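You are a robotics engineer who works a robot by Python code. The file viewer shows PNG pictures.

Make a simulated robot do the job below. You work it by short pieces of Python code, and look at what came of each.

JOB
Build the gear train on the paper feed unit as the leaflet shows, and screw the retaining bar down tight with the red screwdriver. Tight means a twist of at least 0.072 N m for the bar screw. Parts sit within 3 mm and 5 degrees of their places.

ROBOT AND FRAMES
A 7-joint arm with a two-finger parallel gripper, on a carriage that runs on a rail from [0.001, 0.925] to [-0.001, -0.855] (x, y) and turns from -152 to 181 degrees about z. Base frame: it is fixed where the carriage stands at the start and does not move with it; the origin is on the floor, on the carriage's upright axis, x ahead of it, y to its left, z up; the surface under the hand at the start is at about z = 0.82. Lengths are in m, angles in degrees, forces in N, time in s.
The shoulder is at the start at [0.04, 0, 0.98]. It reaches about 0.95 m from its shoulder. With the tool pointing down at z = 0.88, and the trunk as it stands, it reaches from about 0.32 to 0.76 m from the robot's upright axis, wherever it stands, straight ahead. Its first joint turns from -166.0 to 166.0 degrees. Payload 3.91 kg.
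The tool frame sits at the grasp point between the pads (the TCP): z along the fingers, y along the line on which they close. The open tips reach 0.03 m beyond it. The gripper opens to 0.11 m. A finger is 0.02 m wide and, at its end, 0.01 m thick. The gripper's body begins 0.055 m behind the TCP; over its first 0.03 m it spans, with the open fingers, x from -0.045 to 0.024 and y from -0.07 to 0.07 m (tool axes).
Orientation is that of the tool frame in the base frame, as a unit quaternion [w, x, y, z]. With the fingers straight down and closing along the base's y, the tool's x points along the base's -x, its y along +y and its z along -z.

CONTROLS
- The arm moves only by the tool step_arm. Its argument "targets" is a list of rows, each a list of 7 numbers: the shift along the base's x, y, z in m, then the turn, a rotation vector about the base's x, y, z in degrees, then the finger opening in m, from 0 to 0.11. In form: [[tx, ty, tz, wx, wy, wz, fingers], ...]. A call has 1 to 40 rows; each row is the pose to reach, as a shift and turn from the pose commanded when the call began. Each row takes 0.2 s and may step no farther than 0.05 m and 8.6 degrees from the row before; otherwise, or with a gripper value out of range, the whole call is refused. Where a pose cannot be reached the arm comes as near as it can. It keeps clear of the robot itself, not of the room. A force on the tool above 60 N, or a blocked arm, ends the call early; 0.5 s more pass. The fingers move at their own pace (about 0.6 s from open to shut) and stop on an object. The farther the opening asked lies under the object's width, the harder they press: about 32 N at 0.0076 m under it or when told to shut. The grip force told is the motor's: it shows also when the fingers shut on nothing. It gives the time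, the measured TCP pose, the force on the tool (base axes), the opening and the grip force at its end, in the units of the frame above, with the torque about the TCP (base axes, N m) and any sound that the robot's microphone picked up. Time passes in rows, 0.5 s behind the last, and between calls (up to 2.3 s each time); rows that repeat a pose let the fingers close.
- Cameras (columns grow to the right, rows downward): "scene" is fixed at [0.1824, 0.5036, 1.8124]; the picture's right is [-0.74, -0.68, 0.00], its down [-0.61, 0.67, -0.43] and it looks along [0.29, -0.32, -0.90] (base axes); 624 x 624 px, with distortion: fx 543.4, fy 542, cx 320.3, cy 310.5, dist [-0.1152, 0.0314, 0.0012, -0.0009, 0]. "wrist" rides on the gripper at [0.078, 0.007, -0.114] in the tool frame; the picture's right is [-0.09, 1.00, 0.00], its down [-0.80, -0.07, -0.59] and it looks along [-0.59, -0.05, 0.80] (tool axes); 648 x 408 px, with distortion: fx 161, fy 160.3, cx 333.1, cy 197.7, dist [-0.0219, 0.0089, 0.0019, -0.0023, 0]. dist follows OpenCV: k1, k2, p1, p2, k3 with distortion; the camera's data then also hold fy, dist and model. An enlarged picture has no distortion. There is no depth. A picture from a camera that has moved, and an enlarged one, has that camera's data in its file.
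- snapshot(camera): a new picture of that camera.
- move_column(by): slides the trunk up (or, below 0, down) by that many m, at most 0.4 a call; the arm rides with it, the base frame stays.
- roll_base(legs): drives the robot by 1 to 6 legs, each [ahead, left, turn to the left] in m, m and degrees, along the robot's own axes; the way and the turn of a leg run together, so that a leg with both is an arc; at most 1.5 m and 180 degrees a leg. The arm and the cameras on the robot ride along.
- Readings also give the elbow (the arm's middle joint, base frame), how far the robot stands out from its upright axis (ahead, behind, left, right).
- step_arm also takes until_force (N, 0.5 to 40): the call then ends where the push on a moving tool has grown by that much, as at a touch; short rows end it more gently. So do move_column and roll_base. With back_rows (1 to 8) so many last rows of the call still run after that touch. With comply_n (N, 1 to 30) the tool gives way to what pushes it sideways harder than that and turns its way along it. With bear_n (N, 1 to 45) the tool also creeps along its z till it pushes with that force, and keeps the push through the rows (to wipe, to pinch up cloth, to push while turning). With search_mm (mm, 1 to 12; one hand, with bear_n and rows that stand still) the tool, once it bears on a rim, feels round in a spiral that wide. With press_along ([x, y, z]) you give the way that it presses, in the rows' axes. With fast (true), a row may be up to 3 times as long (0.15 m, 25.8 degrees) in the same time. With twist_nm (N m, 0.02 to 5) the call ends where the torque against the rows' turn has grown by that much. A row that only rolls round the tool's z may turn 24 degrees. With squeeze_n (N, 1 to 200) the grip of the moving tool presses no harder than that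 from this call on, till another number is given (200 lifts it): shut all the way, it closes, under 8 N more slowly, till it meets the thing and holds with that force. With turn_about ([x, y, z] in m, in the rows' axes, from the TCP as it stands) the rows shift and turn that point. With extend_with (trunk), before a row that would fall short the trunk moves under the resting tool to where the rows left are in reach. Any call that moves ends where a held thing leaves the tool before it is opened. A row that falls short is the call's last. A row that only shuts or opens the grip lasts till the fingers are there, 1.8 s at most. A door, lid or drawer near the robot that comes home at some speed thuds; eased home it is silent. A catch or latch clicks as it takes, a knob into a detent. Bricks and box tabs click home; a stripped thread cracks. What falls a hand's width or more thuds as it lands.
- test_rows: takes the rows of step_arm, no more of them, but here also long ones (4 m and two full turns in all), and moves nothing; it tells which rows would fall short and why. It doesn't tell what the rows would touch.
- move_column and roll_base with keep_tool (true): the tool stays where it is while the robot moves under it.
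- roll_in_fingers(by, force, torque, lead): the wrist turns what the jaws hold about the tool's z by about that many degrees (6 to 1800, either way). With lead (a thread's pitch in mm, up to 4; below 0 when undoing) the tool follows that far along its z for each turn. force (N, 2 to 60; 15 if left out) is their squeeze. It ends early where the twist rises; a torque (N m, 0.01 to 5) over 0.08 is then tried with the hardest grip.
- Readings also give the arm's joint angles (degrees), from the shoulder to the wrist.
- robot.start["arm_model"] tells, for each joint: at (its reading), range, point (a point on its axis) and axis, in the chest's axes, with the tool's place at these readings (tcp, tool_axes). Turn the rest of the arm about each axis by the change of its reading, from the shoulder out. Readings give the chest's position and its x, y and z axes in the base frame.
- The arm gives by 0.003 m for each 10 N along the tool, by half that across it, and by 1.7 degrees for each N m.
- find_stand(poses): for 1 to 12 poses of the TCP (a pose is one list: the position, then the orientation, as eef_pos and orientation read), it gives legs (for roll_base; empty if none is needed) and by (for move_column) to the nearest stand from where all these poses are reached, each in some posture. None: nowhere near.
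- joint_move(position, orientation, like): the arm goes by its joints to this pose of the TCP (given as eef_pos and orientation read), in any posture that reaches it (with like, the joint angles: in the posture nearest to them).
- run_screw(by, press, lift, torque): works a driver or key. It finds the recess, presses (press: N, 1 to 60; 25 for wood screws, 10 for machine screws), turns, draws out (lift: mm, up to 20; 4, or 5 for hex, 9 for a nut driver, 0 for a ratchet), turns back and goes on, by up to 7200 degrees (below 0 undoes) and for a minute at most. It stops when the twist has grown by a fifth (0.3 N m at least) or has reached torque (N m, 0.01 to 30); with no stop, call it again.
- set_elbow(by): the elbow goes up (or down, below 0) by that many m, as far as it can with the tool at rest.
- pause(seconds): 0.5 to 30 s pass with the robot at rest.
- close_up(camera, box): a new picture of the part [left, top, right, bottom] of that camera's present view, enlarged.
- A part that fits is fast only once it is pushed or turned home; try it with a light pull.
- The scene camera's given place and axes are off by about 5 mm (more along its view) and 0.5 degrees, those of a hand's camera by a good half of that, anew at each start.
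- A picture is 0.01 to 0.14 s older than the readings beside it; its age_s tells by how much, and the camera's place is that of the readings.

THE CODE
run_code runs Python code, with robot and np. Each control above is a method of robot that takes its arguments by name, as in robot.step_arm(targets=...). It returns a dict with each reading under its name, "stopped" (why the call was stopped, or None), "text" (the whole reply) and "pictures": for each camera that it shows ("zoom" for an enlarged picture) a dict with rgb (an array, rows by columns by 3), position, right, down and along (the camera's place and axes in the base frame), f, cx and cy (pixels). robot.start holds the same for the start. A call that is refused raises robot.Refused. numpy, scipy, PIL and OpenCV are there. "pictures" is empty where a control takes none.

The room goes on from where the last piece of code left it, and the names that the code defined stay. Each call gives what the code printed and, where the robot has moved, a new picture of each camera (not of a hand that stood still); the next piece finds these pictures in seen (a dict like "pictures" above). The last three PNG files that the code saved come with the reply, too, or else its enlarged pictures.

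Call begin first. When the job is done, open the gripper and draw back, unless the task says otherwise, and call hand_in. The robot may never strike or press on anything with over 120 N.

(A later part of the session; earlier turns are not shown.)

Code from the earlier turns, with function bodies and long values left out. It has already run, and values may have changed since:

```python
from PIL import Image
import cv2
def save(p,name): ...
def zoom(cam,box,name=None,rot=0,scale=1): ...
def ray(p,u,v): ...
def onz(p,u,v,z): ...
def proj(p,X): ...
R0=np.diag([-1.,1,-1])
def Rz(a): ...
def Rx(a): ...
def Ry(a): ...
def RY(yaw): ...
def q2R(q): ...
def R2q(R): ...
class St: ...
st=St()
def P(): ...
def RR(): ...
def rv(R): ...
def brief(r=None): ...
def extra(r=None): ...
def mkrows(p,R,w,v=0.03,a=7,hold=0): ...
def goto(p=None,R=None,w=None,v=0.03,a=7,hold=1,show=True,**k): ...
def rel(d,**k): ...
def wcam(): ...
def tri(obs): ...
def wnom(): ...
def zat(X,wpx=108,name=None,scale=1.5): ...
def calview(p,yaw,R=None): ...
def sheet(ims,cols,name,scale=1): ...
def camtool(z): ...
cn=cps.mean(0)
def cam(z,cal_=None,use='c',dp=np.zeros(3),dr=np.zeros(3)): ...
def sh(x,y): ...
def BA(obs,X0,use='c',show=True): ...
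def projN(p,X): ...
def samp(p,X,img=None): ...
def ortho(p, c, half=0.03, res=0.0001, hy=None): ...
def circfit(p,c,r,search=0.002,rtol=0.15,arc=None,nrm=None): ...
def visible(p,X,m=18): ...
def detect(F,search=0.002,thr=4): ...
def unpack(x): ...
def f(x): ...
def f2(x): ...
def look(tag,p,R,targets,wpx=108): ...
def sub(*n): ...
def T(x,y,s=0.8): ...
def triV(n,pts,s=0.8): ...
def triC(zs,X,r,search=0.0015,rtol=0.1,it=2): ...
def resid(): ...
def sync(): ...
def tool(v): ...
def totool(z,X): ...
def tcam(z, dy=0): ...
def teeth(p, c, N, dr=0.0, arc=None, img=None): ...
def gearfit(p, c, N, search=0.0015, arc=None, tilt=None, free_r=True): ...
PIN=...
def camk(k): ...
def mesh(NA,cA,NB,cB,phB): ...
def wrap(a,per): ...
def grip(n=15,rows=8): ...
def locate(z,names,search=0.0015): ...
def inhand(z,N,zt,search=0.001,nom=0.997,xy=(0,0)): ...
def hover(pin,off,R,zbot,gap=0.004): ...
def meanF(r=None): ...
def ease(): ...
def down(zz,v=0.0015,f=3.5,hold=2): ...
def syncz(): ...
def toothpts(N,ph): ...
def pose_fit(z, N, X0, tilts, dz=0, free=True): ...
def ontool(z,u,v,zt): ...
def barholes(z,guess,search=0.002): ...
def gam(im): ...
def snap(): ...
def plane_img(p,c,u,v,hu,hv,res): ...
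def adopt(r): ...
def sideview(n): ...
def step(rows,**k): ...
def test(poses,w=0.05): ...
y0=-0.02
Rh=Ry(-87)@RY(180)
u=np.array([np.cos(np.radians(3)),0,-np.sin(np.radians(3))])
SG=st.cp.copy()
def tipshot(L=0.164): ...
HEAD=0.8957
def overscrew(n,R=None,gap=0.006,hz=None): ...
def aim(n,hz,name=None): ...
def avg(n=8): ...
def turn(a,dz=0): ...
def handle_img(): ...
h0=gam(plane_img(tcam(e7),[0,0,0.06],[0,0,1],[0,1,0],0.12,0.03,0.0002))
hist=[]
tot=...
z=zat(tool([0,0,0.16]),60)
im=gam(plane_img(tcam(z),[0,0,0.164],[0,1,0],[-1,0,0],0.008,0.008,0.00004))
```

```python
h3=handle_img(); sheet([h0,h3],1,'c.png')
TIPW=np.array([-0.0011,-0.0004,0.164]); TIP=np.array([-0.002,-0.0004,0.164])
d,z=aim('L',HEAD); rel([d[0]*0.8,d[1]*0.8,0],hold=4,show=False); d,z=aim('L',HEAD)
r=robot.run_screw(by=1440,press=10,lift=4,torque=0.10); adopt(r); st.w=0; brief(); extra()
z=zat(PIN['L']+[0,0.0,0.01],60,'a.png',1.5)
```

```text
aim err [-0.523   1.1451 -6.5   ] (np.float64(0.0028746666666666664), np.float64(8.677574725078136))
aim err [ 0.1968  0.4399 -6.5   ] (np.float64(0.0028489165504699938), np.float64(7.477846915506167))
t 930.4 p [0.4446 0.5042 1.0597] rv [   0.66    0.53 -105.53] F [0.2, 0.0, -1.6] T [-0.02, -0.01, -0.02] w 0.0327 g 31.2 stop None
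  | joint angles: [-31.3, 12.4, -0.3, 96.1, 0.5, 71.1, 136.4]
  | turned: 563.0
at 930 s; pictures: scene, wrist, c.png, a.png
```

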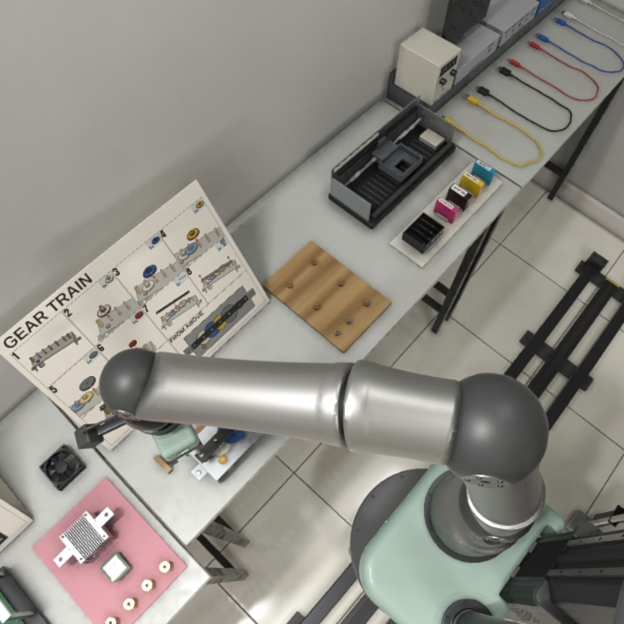

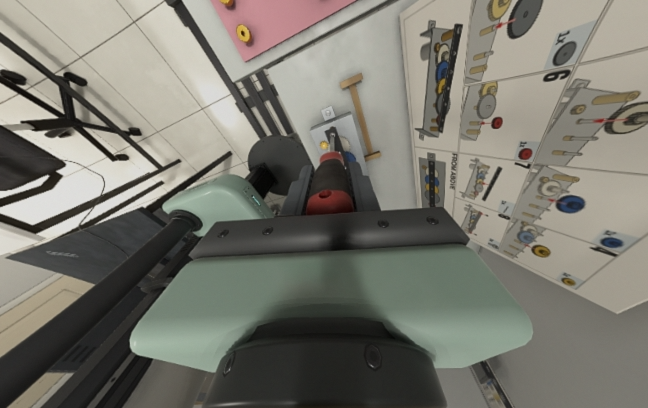

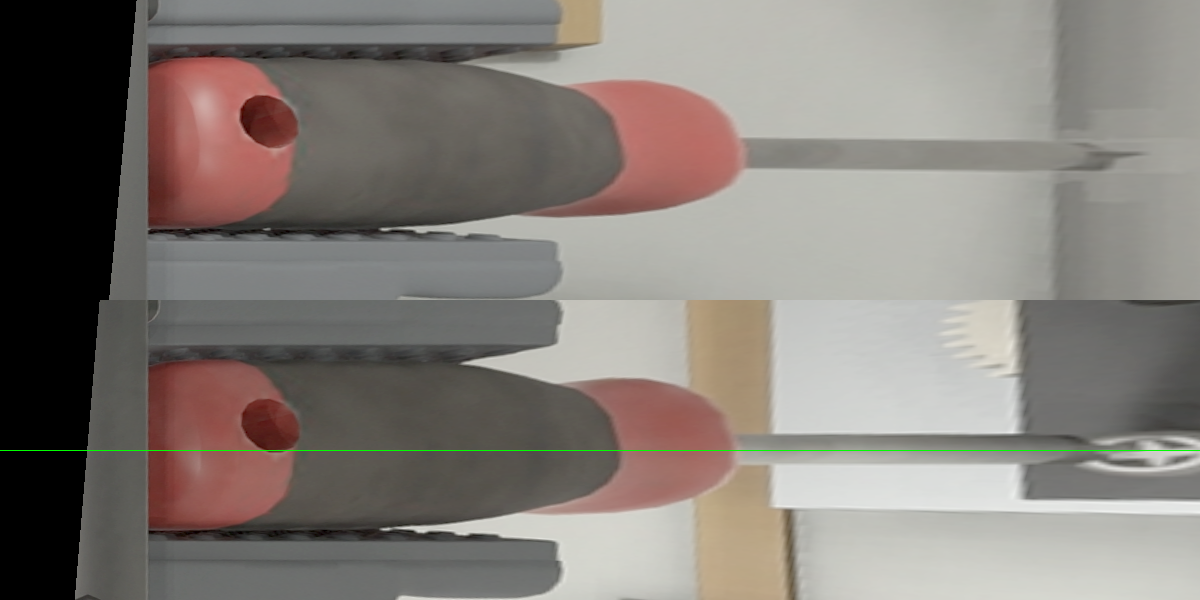

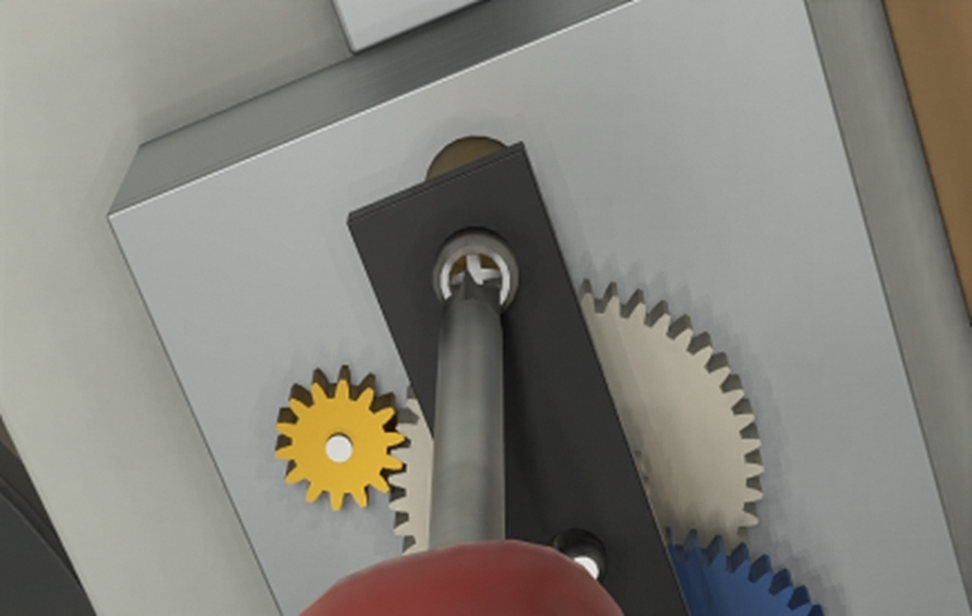

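```python
rel([0,0,0.005],v=0.002,hold=2,show=False)
Rv=RY(rv(st.cR@R0.T)[2]); goto(np.r_[PIN['L'][:2],0.8944+0.0065]-Rv@TIP,Rv,hold=5)
d,z=aim('L',0.8944)
if np.linalg.norm(d[:2])>0.0005: rel([d[0]*0.7,d[1]*0.7,0],hold=4,show=False); d,z=aim('L',0.8944)
r=robot.run_screw(by=720,press=10,lift=4,torque=0.10); adopt(r); st.w=0; brief(); extra()
z=zat(PIN['L']+[0,0.0,0.01],60,'a.png',1.5)
```

```text
t 932.8 p [0.4455 0.5061 1.0651] rv [   0.13   -0.13 -105.44] F [1.0, -0.4, -1.2] T [0.02, -0.04, 0.02] w 0.0327 g 30.7 stop None
aim err [-0.1722  0.6305 -6.5   ] (np.float64(0.002848910157979929), np.float64(9.70328314152561))
aim err [-0.1891  0.6327 -6.5   ] (np.float64(0.002848901741575925), np.float64(9.825766792798673))
t 958.7 p [0.4452 0.5037 1.0545] rv [  0.7    0.35 -30.96] F [-0.5, 0.3, 0.7] T [-0.07, 0.04, 0.01] w 0.0327 g 31.2 stop the twist has grown
  | joint angles: [-25.1, 12.7, 6.7, 96.6, -0.9, 70.6, 63.1]
  | turned: 184.0
  | stopped: the twist has grown
at 959 s; pictures: scene, wrist, a.png
```

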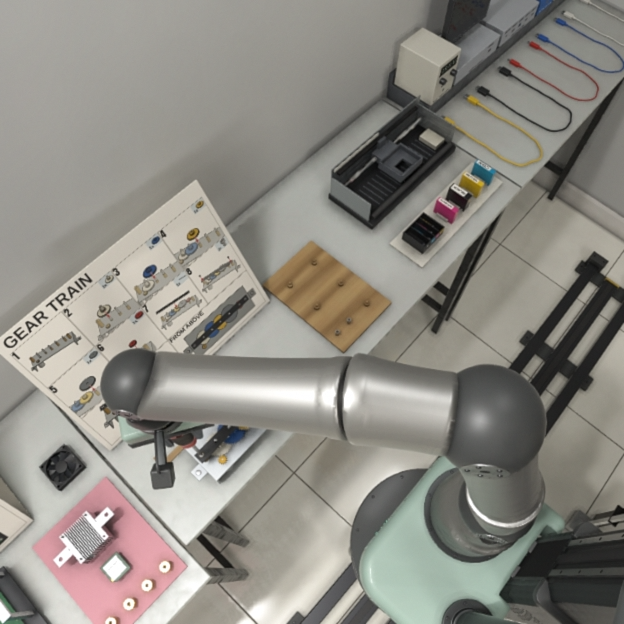

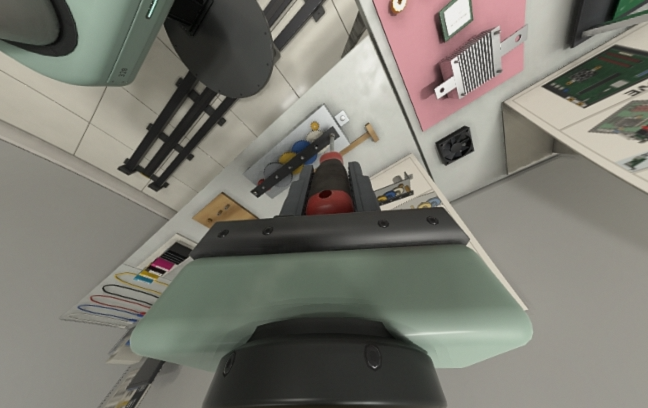

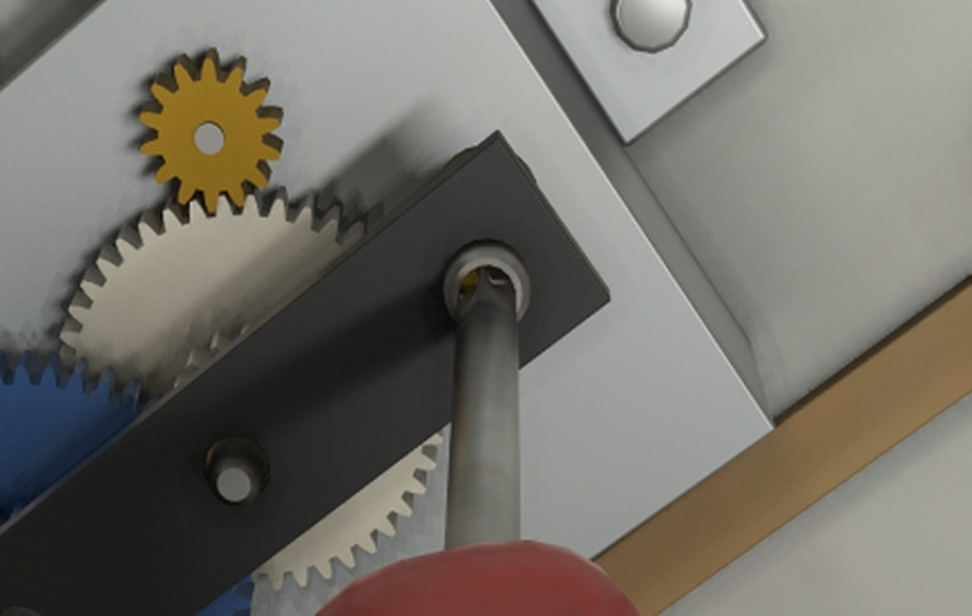

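```python
rel([0,0,-0.0035],v=0.001,hold=3,until_force=14)
F_,T_=avg(6); print('pressed',F_,T_)
if F_[2]<8: rel([0,0,-(9.3-F_[2])*0.0004],hold=3)
hist=[]; tot=0
for i in range(22):
    turn(-3.0); tot+=3; F_,T_=avg(10); hist.append(T_[2]); print(tot,np.round(F_,1),np.round(T_,3),st.r['eef_pos'][2])
    if T_[2]>0.11 or (len(hist)>1 and np.mean(hist[-2:])>0.099): break
print('steady',*avg(24))
z=zat(PIN['L']+[0,0.0,0.01],40,'b.png',1.5)
```

```text
t 960.3 p [0.445  0.5036 1.0545] rv [  0.7    0.23 -30.96] F [-0.2, -0.8, 7.0] T [-0.06, 0.05, -0.01] w 0.0327 g 30.9 stop None
pressed [-0.2383 -0.3767  6.5783] [-0.0433  0.0433 -0.    ]
t 964.5 p [0.4453 0.5039 1.0544] rv [  0.7    0.35 -30.96] F [-0.5, -1.7, 11.8] T [-0.13, 0.15, 0.0] w 0.0327 g 31.3 stop None
3 [-0.8 -0.5 11.1] [-0.087  0.112  0.068] 1.0534
6 [-1.2 -0.8 11.1] [-0.142  0.181  0.044] 1.054
9 [-1.1 -0.9 11.1] [-0.135  0.173  0.075] 1.054
12 [-1.3 -1.  11.1] [-0.144  0.207  0.052] 1.054
15 [-1.1 -0.9 11.2] [-0.13   0.171  0.068] 1.0544
18 [-1.1 -0.8 11. ] [-0.105  0.142  0.066] 1.0542
21 [-1.4 -0.8 11.2] [-0.115  0.19   0.054] 1.0542
24 [-1.3 -1.  11.2] [-0.155  0.22   0.046] 1.0542
27 [-1.2 -0.8 11.2] [-0.133  0.182  0.06 ] 1.0542
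30 [-1.4 -0.9 11.2] [-0.152  0.206  0.109] 1.0542
33 [-1.  -0.7 11.1] [-0.119  0.176  0.083] 1.054
36 [-1.3 -0.8 11.2] [-0.112  0.2    0.112] 1.0539
steady [-1.3538 -0.6213 11.1621] [-0.0983  0.2142  0.0908]
at 1046 s; pictures: scene, wrist, b.png
```

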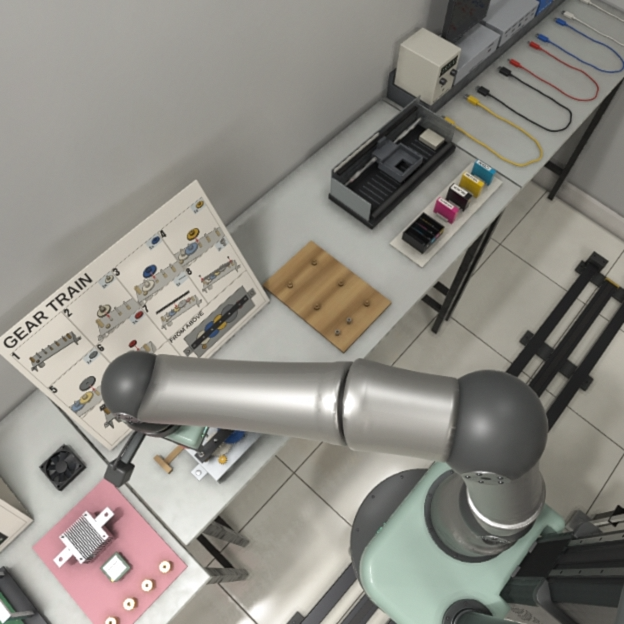

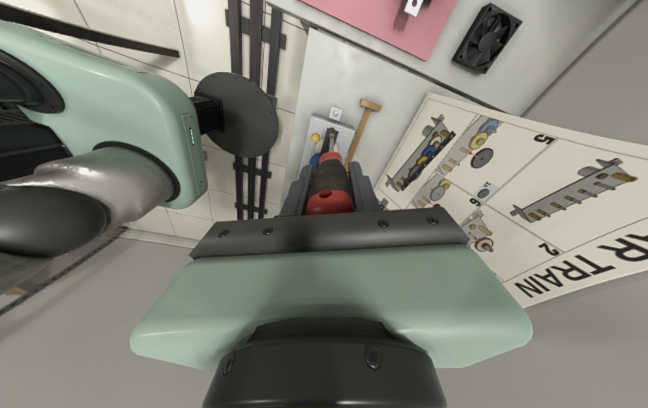

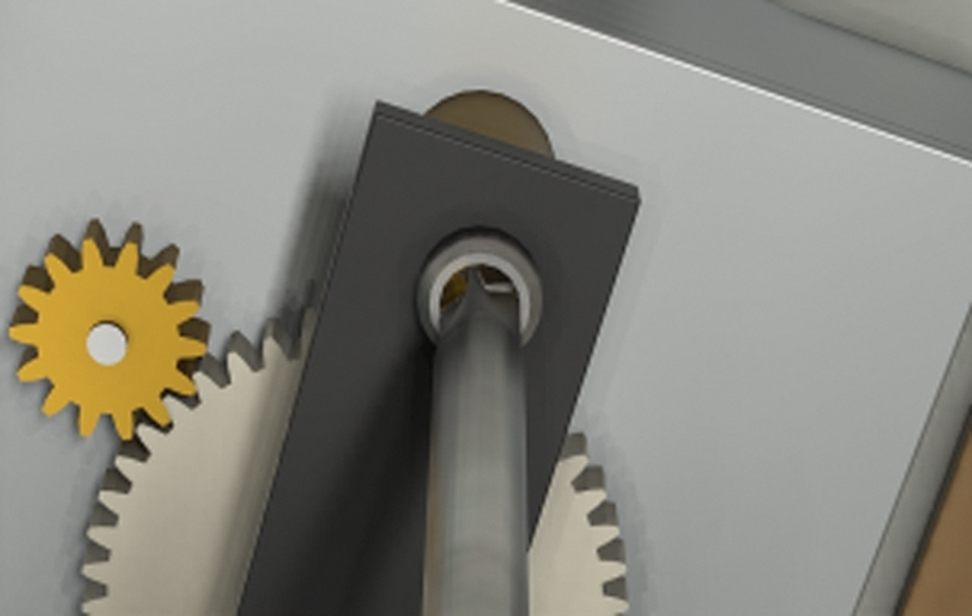

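```python
turn(1.5); print(*avg(6))
rel([0,0,0.006],v=0.001,hold=1); extra(); rel([0,0,0.02],v=0.005,show=False); extra()
for p,yw in (([0.44,0.50,1.10],-45),([0.435,0.49,1.10],-20),([0.43,0.48,1.10],0)): goto(p,RY(yw),show=False)
Rt=Ry(-35)@RY(0)
test([(np.array([0.43,0.48,0.92])-Rt@TIP,Rt),(np.array([0.43,0.33,0.92])-Rt@TIP,Rt)],0)
```

```text
[-1.1833 -0.4933  9.    ] [-0.095   0.1917  0.    ]
t 1051.3 p [0.445  0.5032 1.0541] rv [  0.61   0.12 -65.92] F [-0.5, 0.4, -2.1] T [0.0, 0.04, 0.02] w 0.0327 g 30.3 stop None
  | joint angles: [-28.8, 12.6, 2.7, 96.7, -0.3, 70.2, 97.6]
  | joints allow a turn about the tool's z of: [80.0, -280.0]
  | joint angles: [-28.8, 11.9, 2.7, 94.2, -0.3, 73.3, 97.7]
  | joints allow a turn about the tool's z of: [80.0, -280.0]
every row is in reach
at 1056 s; pictures: scene, wrist
```

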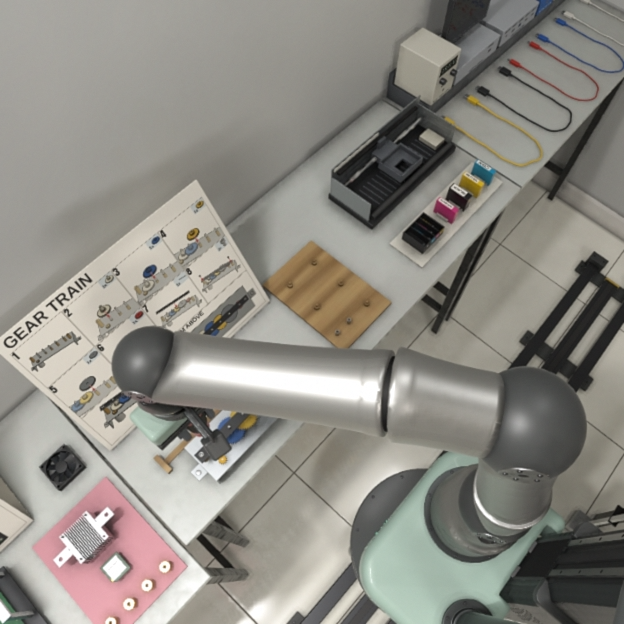

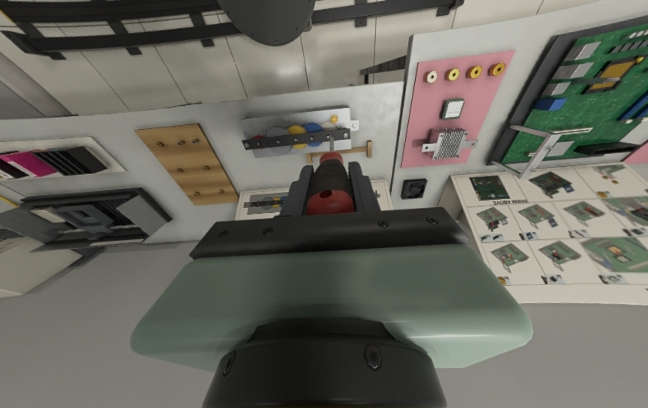

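```python
goto(np.array([0.43,0.48,0.925])-Rt@TIP,Rt,a=4,hold=4)
zL2=zat(PIN['L']+[0,0,0.004],60)
goto(np.array([0.445,0.33,0.925])-Rt@TIP,Rt,hold=4); print(st.r['joint angles'])
zR2=zat(PIN['R']+[0,0,0.004],60)
sheet([gam(plane_img(cam(z),np.r_[PIN[n][:2],0.89],[0,-1,0],[0,0,-1],0.015,0.0125,0.00005)) for z,n in((zL2,'L'),(zR2,'R'))],2,'a.png')
```

```text
t 1058.4 p [0.3343 0.4807 1.058 ] rv [  0.12 -34.91  -0.35] F [0.2, 0.2, -0.6] T [0.01, 0.01, 0.0] w 0.0327 g 30.9 stop None
t 1061.0 p [0.3489 0.3293 1.0585] rv [  0.12 -34.91  -0.35] F [-0.2, -1.0, -0.7] T [0.01, 0.02, -0.05] w 0.0327 g 31.4 stop None
[-43.5, -28.6, -15.9, 140.7, -36.7, 40.4, 50.7]
at 1061 s; pictures: scene, wrist, a.png
```

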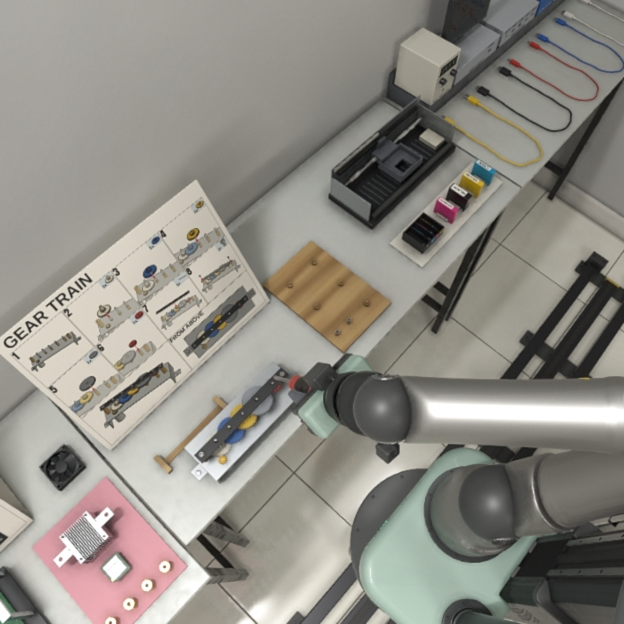

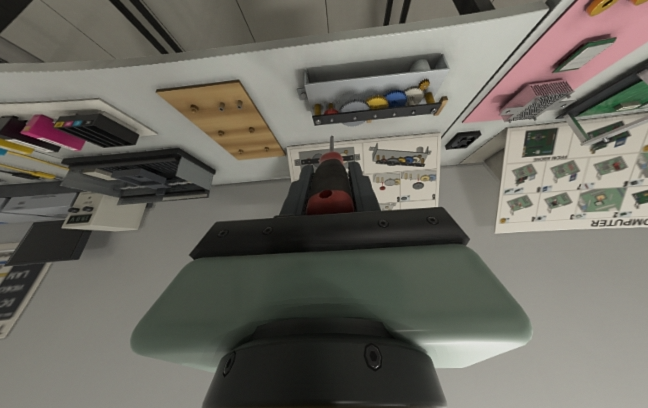

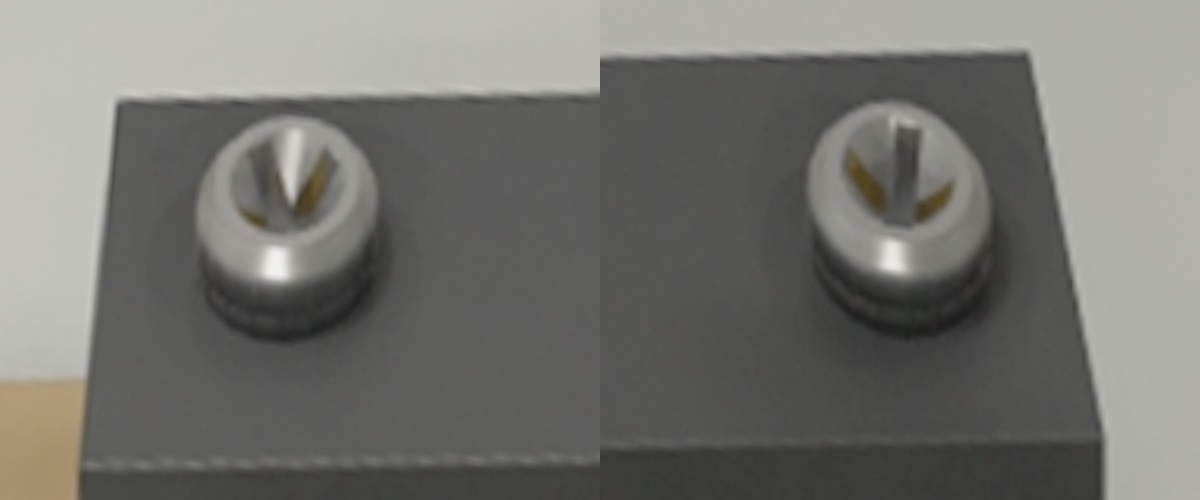

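```python
Rt2=Ry(-70)@RY(0)
pt=np.array([0.575,0.49,0.955])-Rt2@TIP; print(pt, pt+Rt2@cn)
test([(np.array([0.46,0.49,0.96])-Rt@TIP,Rt),(pt,Rt2)],0)
```

```text
[0.4202 0.4904 1.0092] [0.2862 0.4967 0.975 ]
every row is in reach
at 1061 s; pictures: scene, wrist
```

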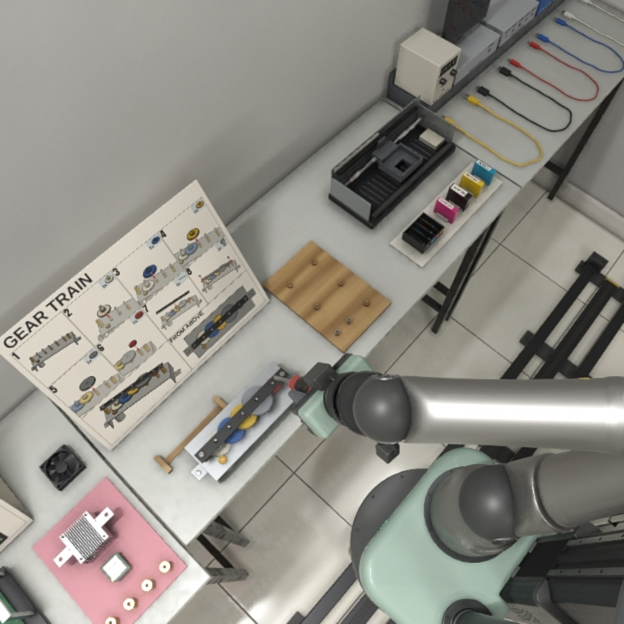

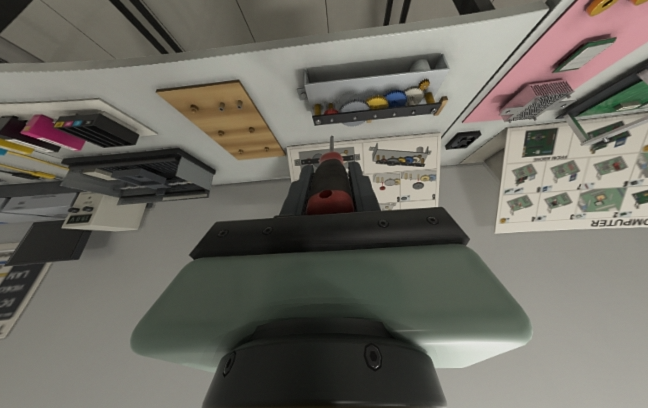

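```python
pt=np.array([0.55,0.49,0.915])-Rt2@TIP
pa=np.array([0.46,0.49,0.96])-Rt@TIP; pb_=np.array([0.55,0.49,0.95])-Rt2@TIP
r=test([(pa,Rt),(pb_,Rt2),(pt,Rt2)],0)
if 'every row' in r['text']:
    goto(pa,Rt,v=0.02); goto(pb_,Rt2,a=4,v=0.02); goto(pt,Rt2,v=0.01,hold=4,until_force=4); print(st.r['joint angles'])
    zL3=zat(PIN['L']+[0,0,0.004],60); zR3=zat(PIN['R']+[0,0,0.004],100)
    def facing(z,n):
        p=cam(z); v=PIN[n]-p['position']; v[2]=0; v/=np.linalg.norm(v)
        return gam(plane_img(p,np.r_[PIN[n][:2],0.89],[v[1],-v[0],0],[0,0,-1],0.015,0.0125,0.00005))
    sheet([facing(zL3,'L'),facing(zR3,'R')],2,'a.png')
    z=zat([0.445,0.42,0.875],260); Image.fromarray(gam(z['rgb'])[::-1,::-1]).resize((1296,822),Image.LANCZOS).save('b.png')
```

```text
every row is in reach
t 1063.2 p [0.3646 0.4915 1.0932] rv [  0.12 -34.91  -0.35] F [0.2, 0.4, -0.1] T [-0.01, 0.02, -0.04] w 0.0327 g 31.1 stop None
t 1065.4 p [0.3962 0.4907 1.0037] rv [  0.   -69.89  -0.37] F [0.3, 0.2, -0.5] T [-0.03, 0.06, -0.03] w 0.0327 g 30.4 stop None
t 1067.8 p [0.3941 0.4919 0.9696] rv [ -0.12 -69.89  -0.49] F [0.2, 0.4, -1.4] T [-0.03, 0.05, -0.02] w 0.0327 g 31.1 stop None
[-39.8, 9.4, 16.0, 145.7, -113.4, 59.8, 154.3]
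at 1068 s; pictures: scene, wrist, a.png, b.png
```

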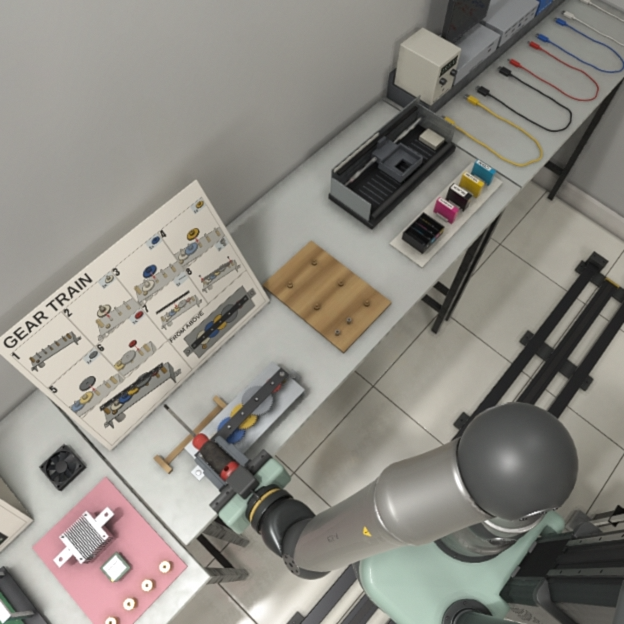

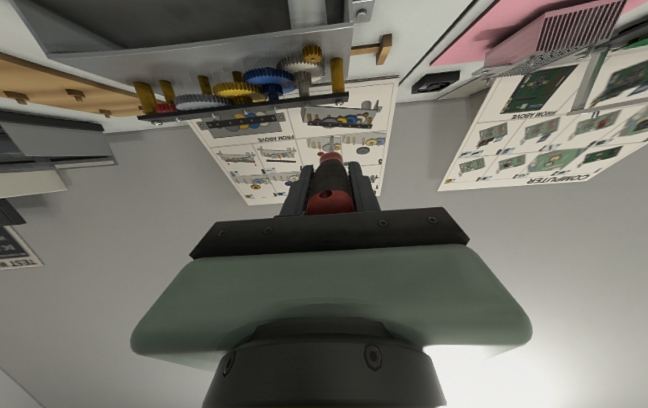

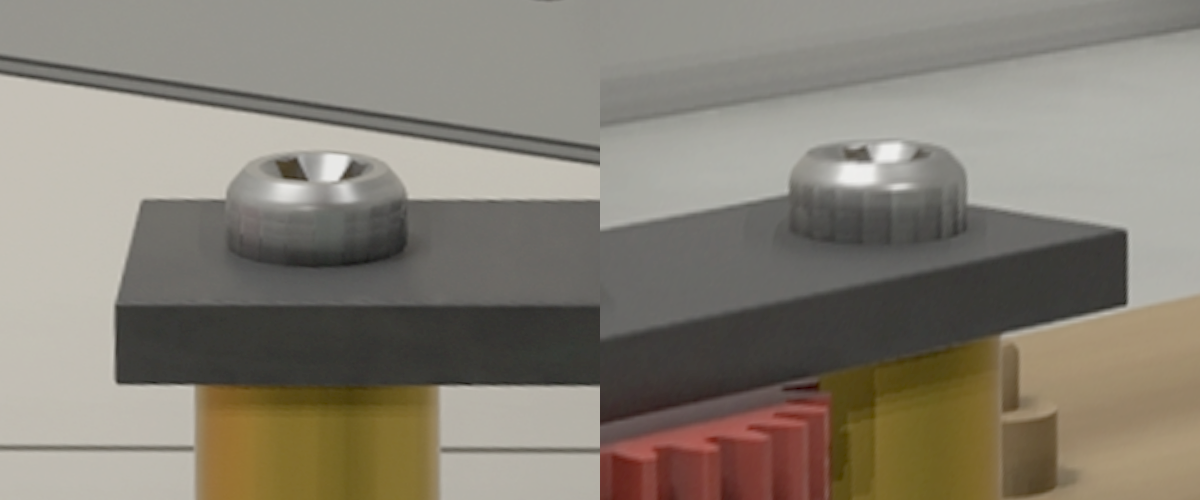

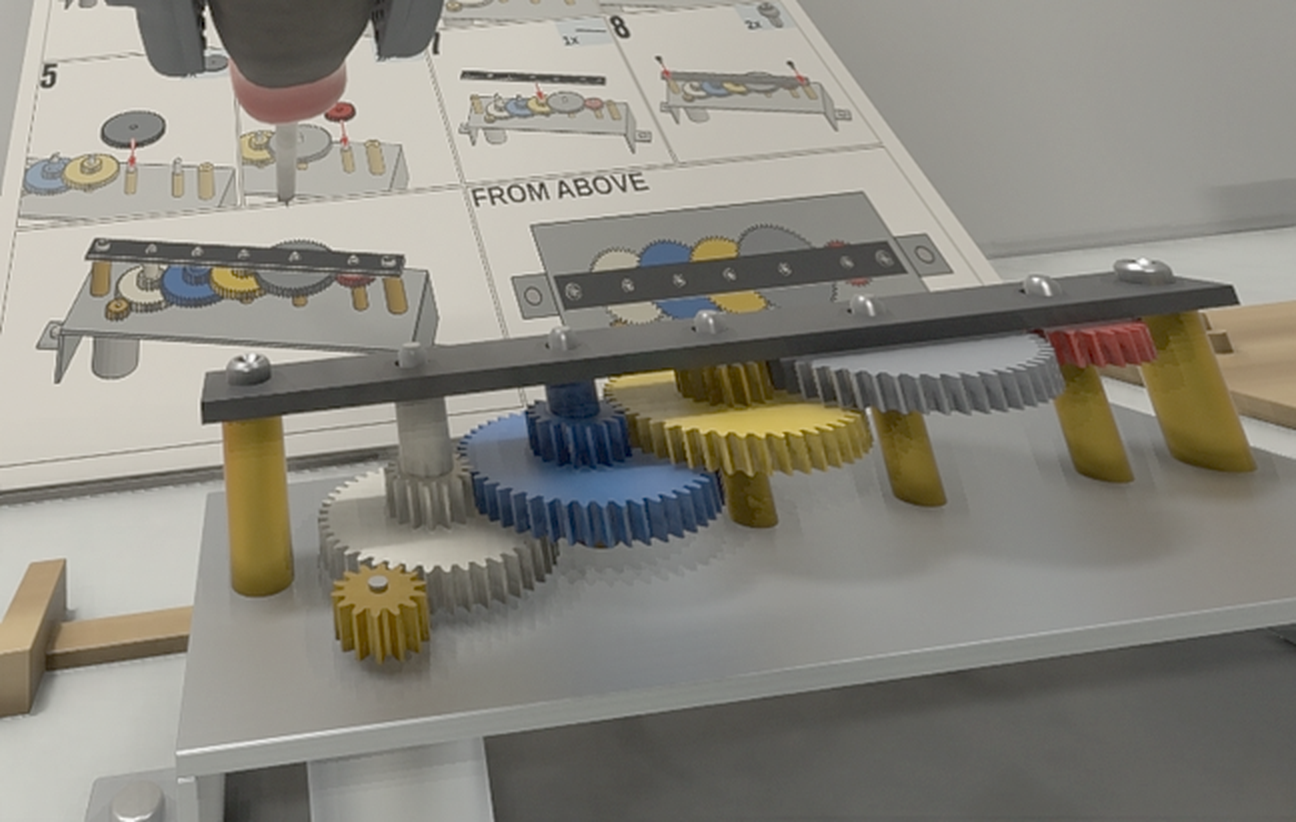

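```python
import inspect
goto(pb_,Rt2); goto(pa,Rt,a=4); goto([0.45,0.45,1.12],RY(0),a=4); extra(st.r)
```

```text
t 1068.7 p [0.3958 0.4921 1.0028] rv [ -0.12 -69.89  -0.49] F [0.4, 1.7, -1.7] T [0.0, 0.02, 0.0] w 0.0327 g 30.6 stop None
t 1071.0 p [0.3635 0.4908 1.0926] rv [ -0.12 -35.06  -0.23] F [-0.4, -0.5, -0.8] T [0.03, 0.03, 0.03] w 0.0327 g 31.1 stop None
t 1073.3 p [0.4501 0.4501 1.1183] rv [ 0.   -0.23 -0.11] F [0.2, 0.8, -1.0] T [-0.02, 0.04, 0.0] w 0.0327 g 30.6 stop None
  | joint angles: [-34.6, 8.1, -10.7, 92.2, 1.5, 79.6, 23.9]
  | joints allow a turn about the tool's z of: [150.0, -200.0]
at 1073 s; pictures: scene, wrist
```

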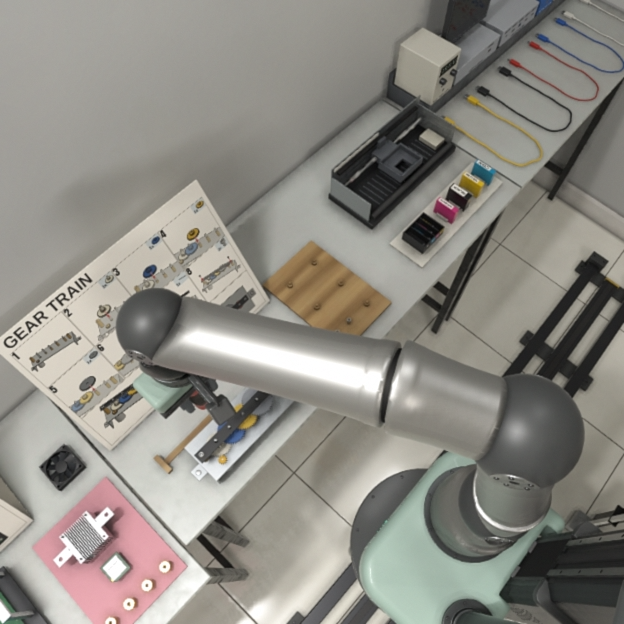

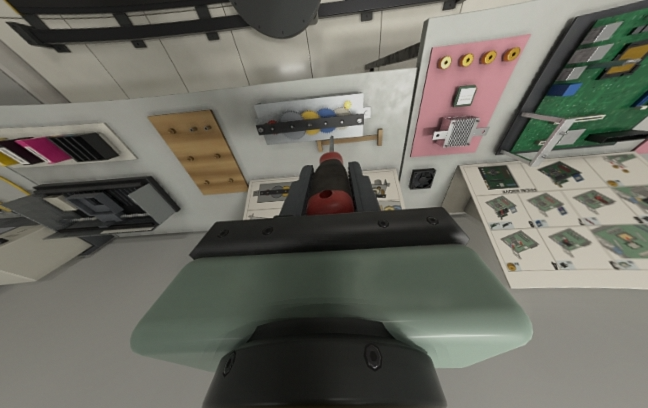

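```python
goto([0.52,0.10,1.11],RY(0))
test([([0.52,0.10,1.11],RY(-90)),([0.52,0.10,1.11],RY(-179.9))],0.0)
goto([0.52,0.10,1.11],RY(-90)); goto([0.52,0.10,1.11],RY(-179.9)); goto([0.47,y0,1.13],RY(180)); extra(st.r)
```

```text
t 1076.3 p [0.521  0.1    1.1085] rv [ 0.   -0.34 -0.11] F [-0.1, -0.1, -1.5] T [0.05, -0.02, -0.01] w 0.0327 g 31.2 stop None
every row is in reach
t 1079.6 p [0.521  0.1003 1.1085] rv [ -0.    -0.   -90.16] F [0.1, -0.9, -0.5] T [0.01, 0.0, -0.03] w 0.0322 g 31.2 stop None
t 1082.6 p [0.5199 0.0994 1.1102] rv [  0.18   0.   179.66] F [0.4, -0.5, -1.7] T [0.04, 0.0, -0.01] w 0.0322 g 30.7 stop None
t 1084.1 p [ 0.4704 -0.0196  1.1278] rv [  0.18  -0.18 179.89] F [-0.6, -0.5, -1.2] T [-0.04, 0.0, 0.02] w 0.0322 g 31.1 stop None
  | joint angles: [-9.5, 28.9, -65.3, 77.7, 26.0, 89.4, 127.2]
  | joints allow a turn about the tool's z of: [70.0, -320.0]
at 1084 s; pictures: scene, wrist
```

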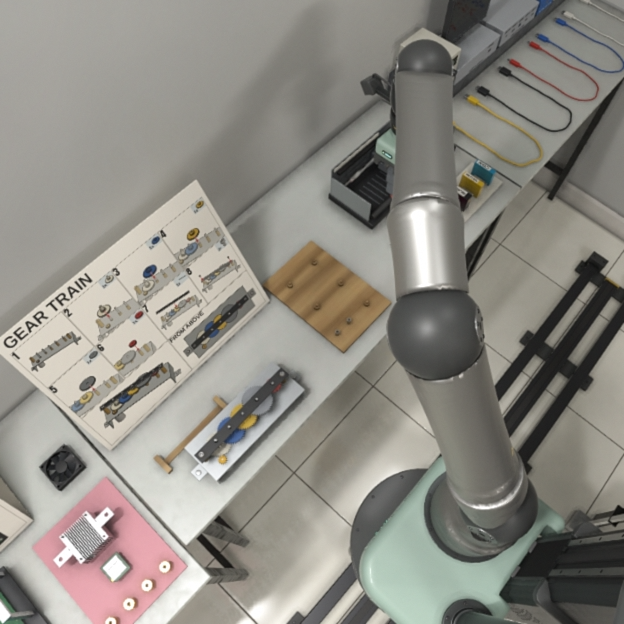

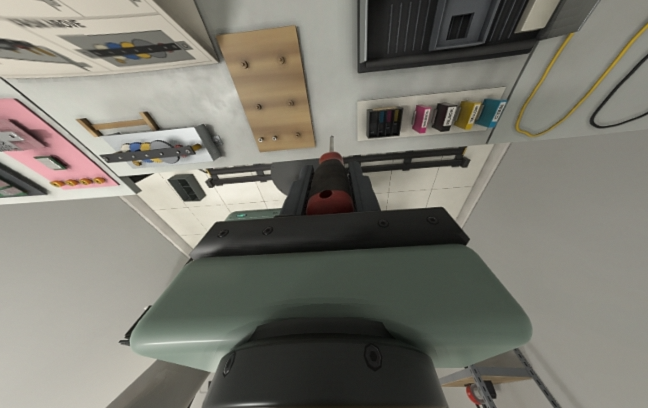

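```python
test([([0.44,y0,1.07],Ry(-42)@RY(180)),([0.42,y0,1.0],Ry(-80)@RY(180)),([0.414,SG[1],0.90],Rh),(SG,Rh)],0.0)
goto([0.44,y0,1.07],Ry(-42)@RY(180),a=5); goto([0.42,y0,1.0],Ry(-80)@RY(180),a=5); goto([0.414,SG[1],0.90],Rh,v=0.02,a=4); extra(st.r)
print(tool([-0.002,-0.0004,0.164]), tool([0,0,-0.04]))
```

```text
every row is in reach
t 1086.2 p [ 0.4413 -0.0212  1.0694] rv [-63.81  -0.18 168.06] F [0.2, -1.3, -1.1] T [0.0, 0.05, -0.02] w 0.0322 g 30.5 stop None
t 1088.3 p [ 0.4205 -0.0188  1.0002] rv [-115.01   -0.18  138.02] F [0.6, 0.5, -1.2] T [0.02, 0.03, 0.0] w 0.0322 g 30.4 stop None
t 1090.0 p [ 0.4145 -0.02    0.8987] rv [-123.55   -0.18  130.74] F [-0.7, 0.5, -0.3] T [0.03, 0.05, 0.03] w 0.0322 g 30.6 stop None
  | joint angles: [25.4, 43.0, -36.0, 138.6, 129.0, 103.0, 18.1]
  | joints allow a turn about the tool's z of: [170.0, -200.0]
[ 0.5777 -0.019   0.8894] [ 0.3741 -0.0194  0.9021]
at 1090 s; pictures: scene, wrist
```

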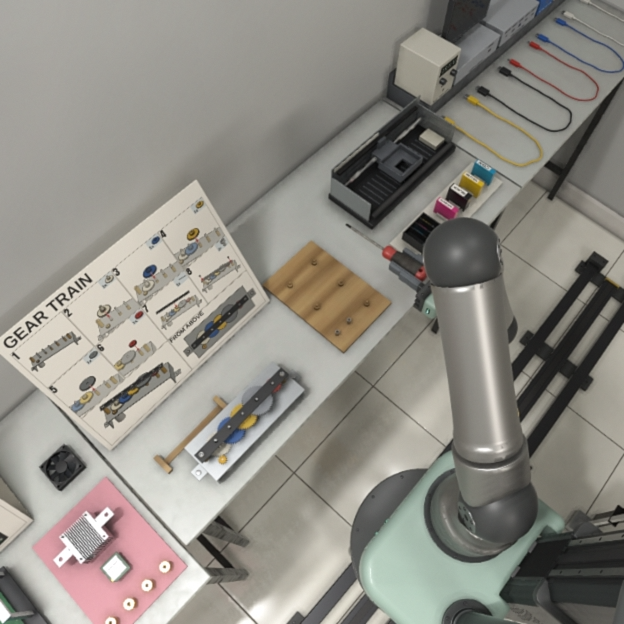

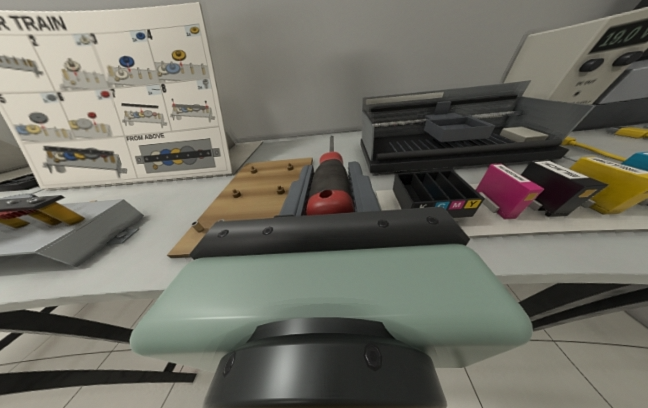

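```python
goto([0.414,SG[1],0.85],Rh,v=0.01,hold=2,until_force=4)
down(0.8335,v=0.001,f=2.5,hold=2); extra(st.r); print(st.cp)
```

```text
t 1092.6 p [ 0.4143 -0.0201  0.8484] rv [-123.55   -0.18  130.74] F [-0.5, 0.1, -0.4] T [0.02, 0.1, 0.01] w 0.0322 g 30.7 stop None
t 1096.5 p [ 0.4134 -0.0196  0.8365] rv [ 123.63    0.36 -130.83] F [-0.2, 0.1, -0.3] T [-0.02, 0.06, 0.02] w 0.0322 g 29.9 stop stopped in row 17: the force on the tool changed by as much as was asked; the commanded pose now lies on the row's line, as far along as the tool got
  | joint angles: [40.6, 49.8, -18.6, 135.3, 127.0, 100.2, 5.9]
  | joints allow a turn about the tool's z of: [180.0, -190.0]
  | stopped in row 17: the force on the tool changed by as much as was asked; the commanded pose now lies on the row's line, as far along as the tool got
[ 0.414  -0.0194  0.8365]
at 1096 s; pictures: scene, wrist
```

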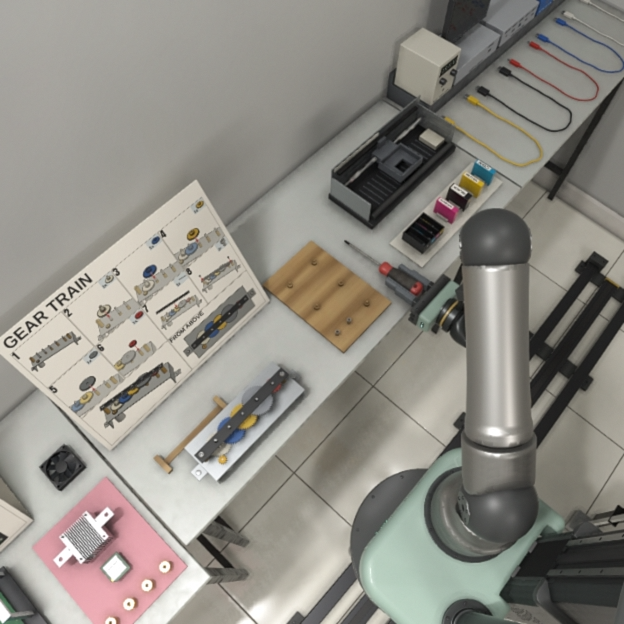

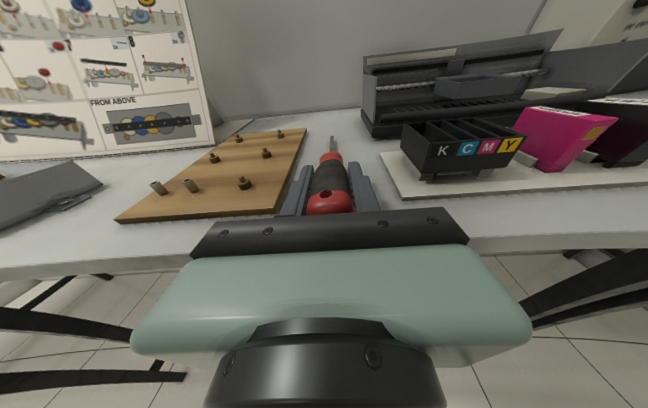

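```python
r=robot.pause(seconds=1.5); print(r['text'].split('\n')[:7])
rel([0,0,-0.0007],v=0.001,hold=6); print(st.r.get('mean force'), [l for l in st.r['text'].split('\n') if 'mean' in l])
```

```text
['time: 1098.0', 'eef_pos: [0.4135, -0.0196, 0.8365]', 'orientation: [-0.001, 0.727, -0.001, 0.687]', 'force: [0.9, -0.2, -1.2]', 'mean force: [0.04, 0.15, -0.82]', 'wrist_torque: [0.0, 0.01, 0.02]', 'width: 0.0322']
t 1099.4 p [ 0.414  -0.0207  0.8365] rv [-123.82   -0.18  130.48] F [-0.8, -0.2, 1.2] T [0.03, -0.08, 0.01] w 0.0322 g 30.3 stop None
[-0.14, 0.13, 1.64] ['mean force: [-0.14, 0.13, 1.64]']
at 1099 s; pictures: scene, wrist
```

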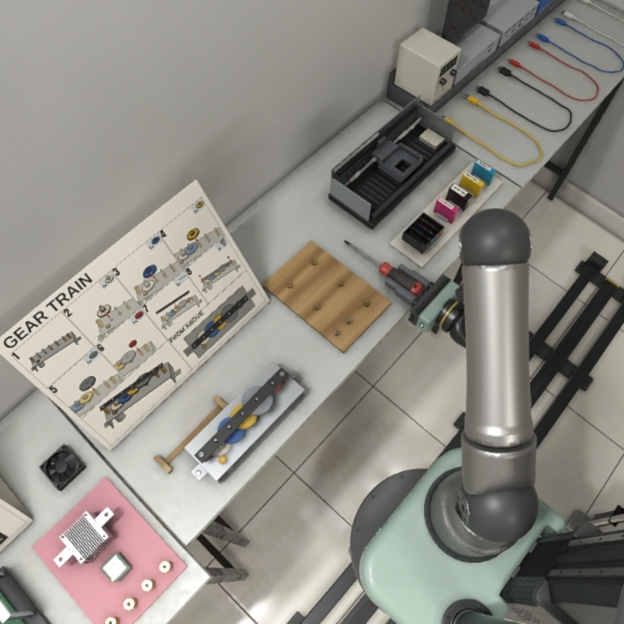

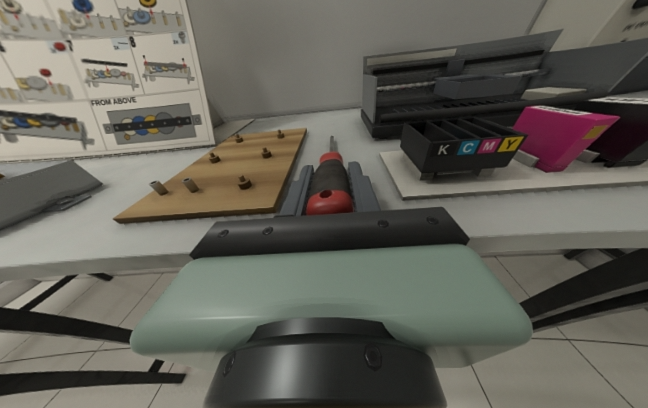

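```python
goto(w=0.040,hold=5); goto(w=0.051,hold=5); robot.pause(seconds=1.0)
z=zat(tool([0.02,0,0.022]),260,'a')
```

```text
t 1101.0 p [ 0.4142 -0.0194  0.8352] rv [-123.82   -0.18  130.48] F [0.2, -0.3, 1.0] T [-0.03, -0.01, 0.01] w 0.0406 g 0.0 stop None
t 1102.6 p [ 0.4142 -0.0194  0.8352] rv [ 123.92    0.54 -130.39] F [-0.6, -0.7, 0.2] T [-0.04, 0.0, 0.01] w 0.0512 g 0.1 stop None
Traceback (most recent call last):
  File "code121", line 2, in <module>
    z=zat(tool([0.02,0,0.022]),260,'a')
  File "code10", line 14, in zat
    z=zoom('wrist',[l,t,l+wpx,t+int(round(h))],name,0,scale)
  File "code2", line 8, in zoom
    im.save(name)
    ~~~~~~~^^^^^^
ValueError: unknown file extension:
at 1104 s; pictures: scene, wrist, 1121_zoom.png
```

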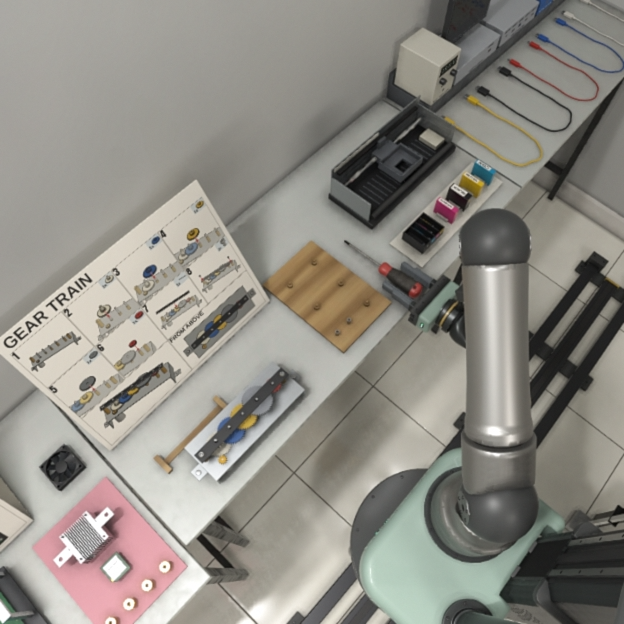

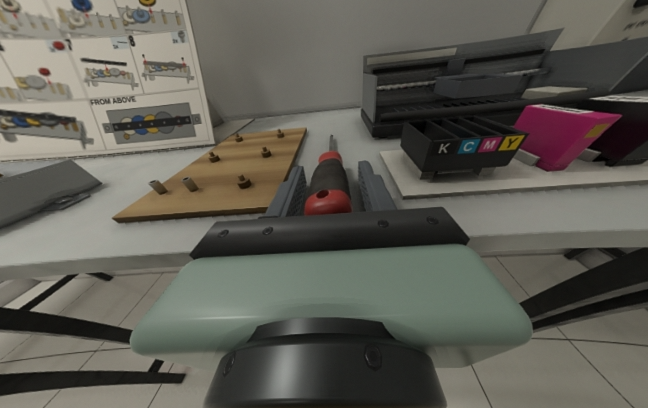

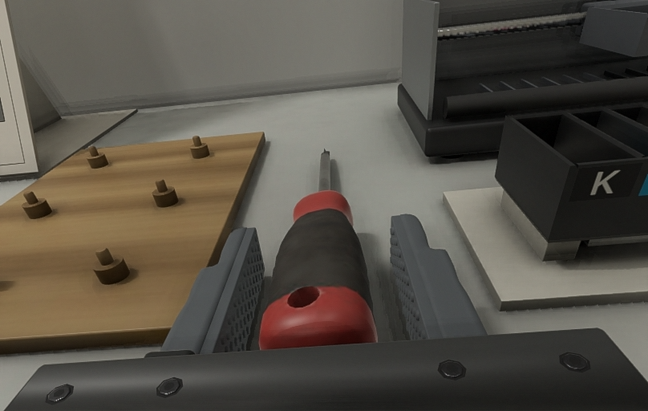

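```python
rel(-0.08*u,v=0.008,until_force=4)
goto([0.345,y0,0.93],Rh); goto([0.39,y0,0.96],Ry(-42)@RY(180),a=5); goto([0.4215,y0+0.001,0.93],RY(180),a=5,hold=3); extra(st.r)
z=zat([0.44,y0,0.835],260,'a.png')
```

```text
t 1107.2 p [ 0.3349 -0.0207  0.8388] rv [ 124.      0.36 -130.48] F [0.4, 0.7, 1.0] T [0.03, 0.0, 0.05] w 0.0512 g 0.0 stop None
t 1108.5 p [ 0.3451 -0.019   0.9286] rv [-123.92   -0.18  130.39] F [-0.6, -0.9, -0.8] T [0.02, 0.0, -0.02] w 0.0512 g 0.0 stop None
t 1110.7 p [ 0.3892 -0.0194  0.9606] rv [  64.11    0.18 -168.2 ] F [-0.2, -0.1, -0.2] T [-0.02, 0.0, -0.04] w 0.0512 g 0.2 stop None
t 1113.1 p [ 0.4212 -0.0203  0.9305] rv [ -0.36   0.18 179.77] F [0.7, 0.3, -0.3] T [0.01, 0.03, 0.01] w 0.0512 g 0.0 stop None
  | mean force: [-0.13, 0.16, 0.11]
  | joint angles: [14.4, 21.4, -26.5, 108.3, 11.8, 52.8, 133.9]
  | joints allow a turn about the tool's z of: [80.0, -360.0]
at 1113 s; pictures: scene, wrist, a.png
```

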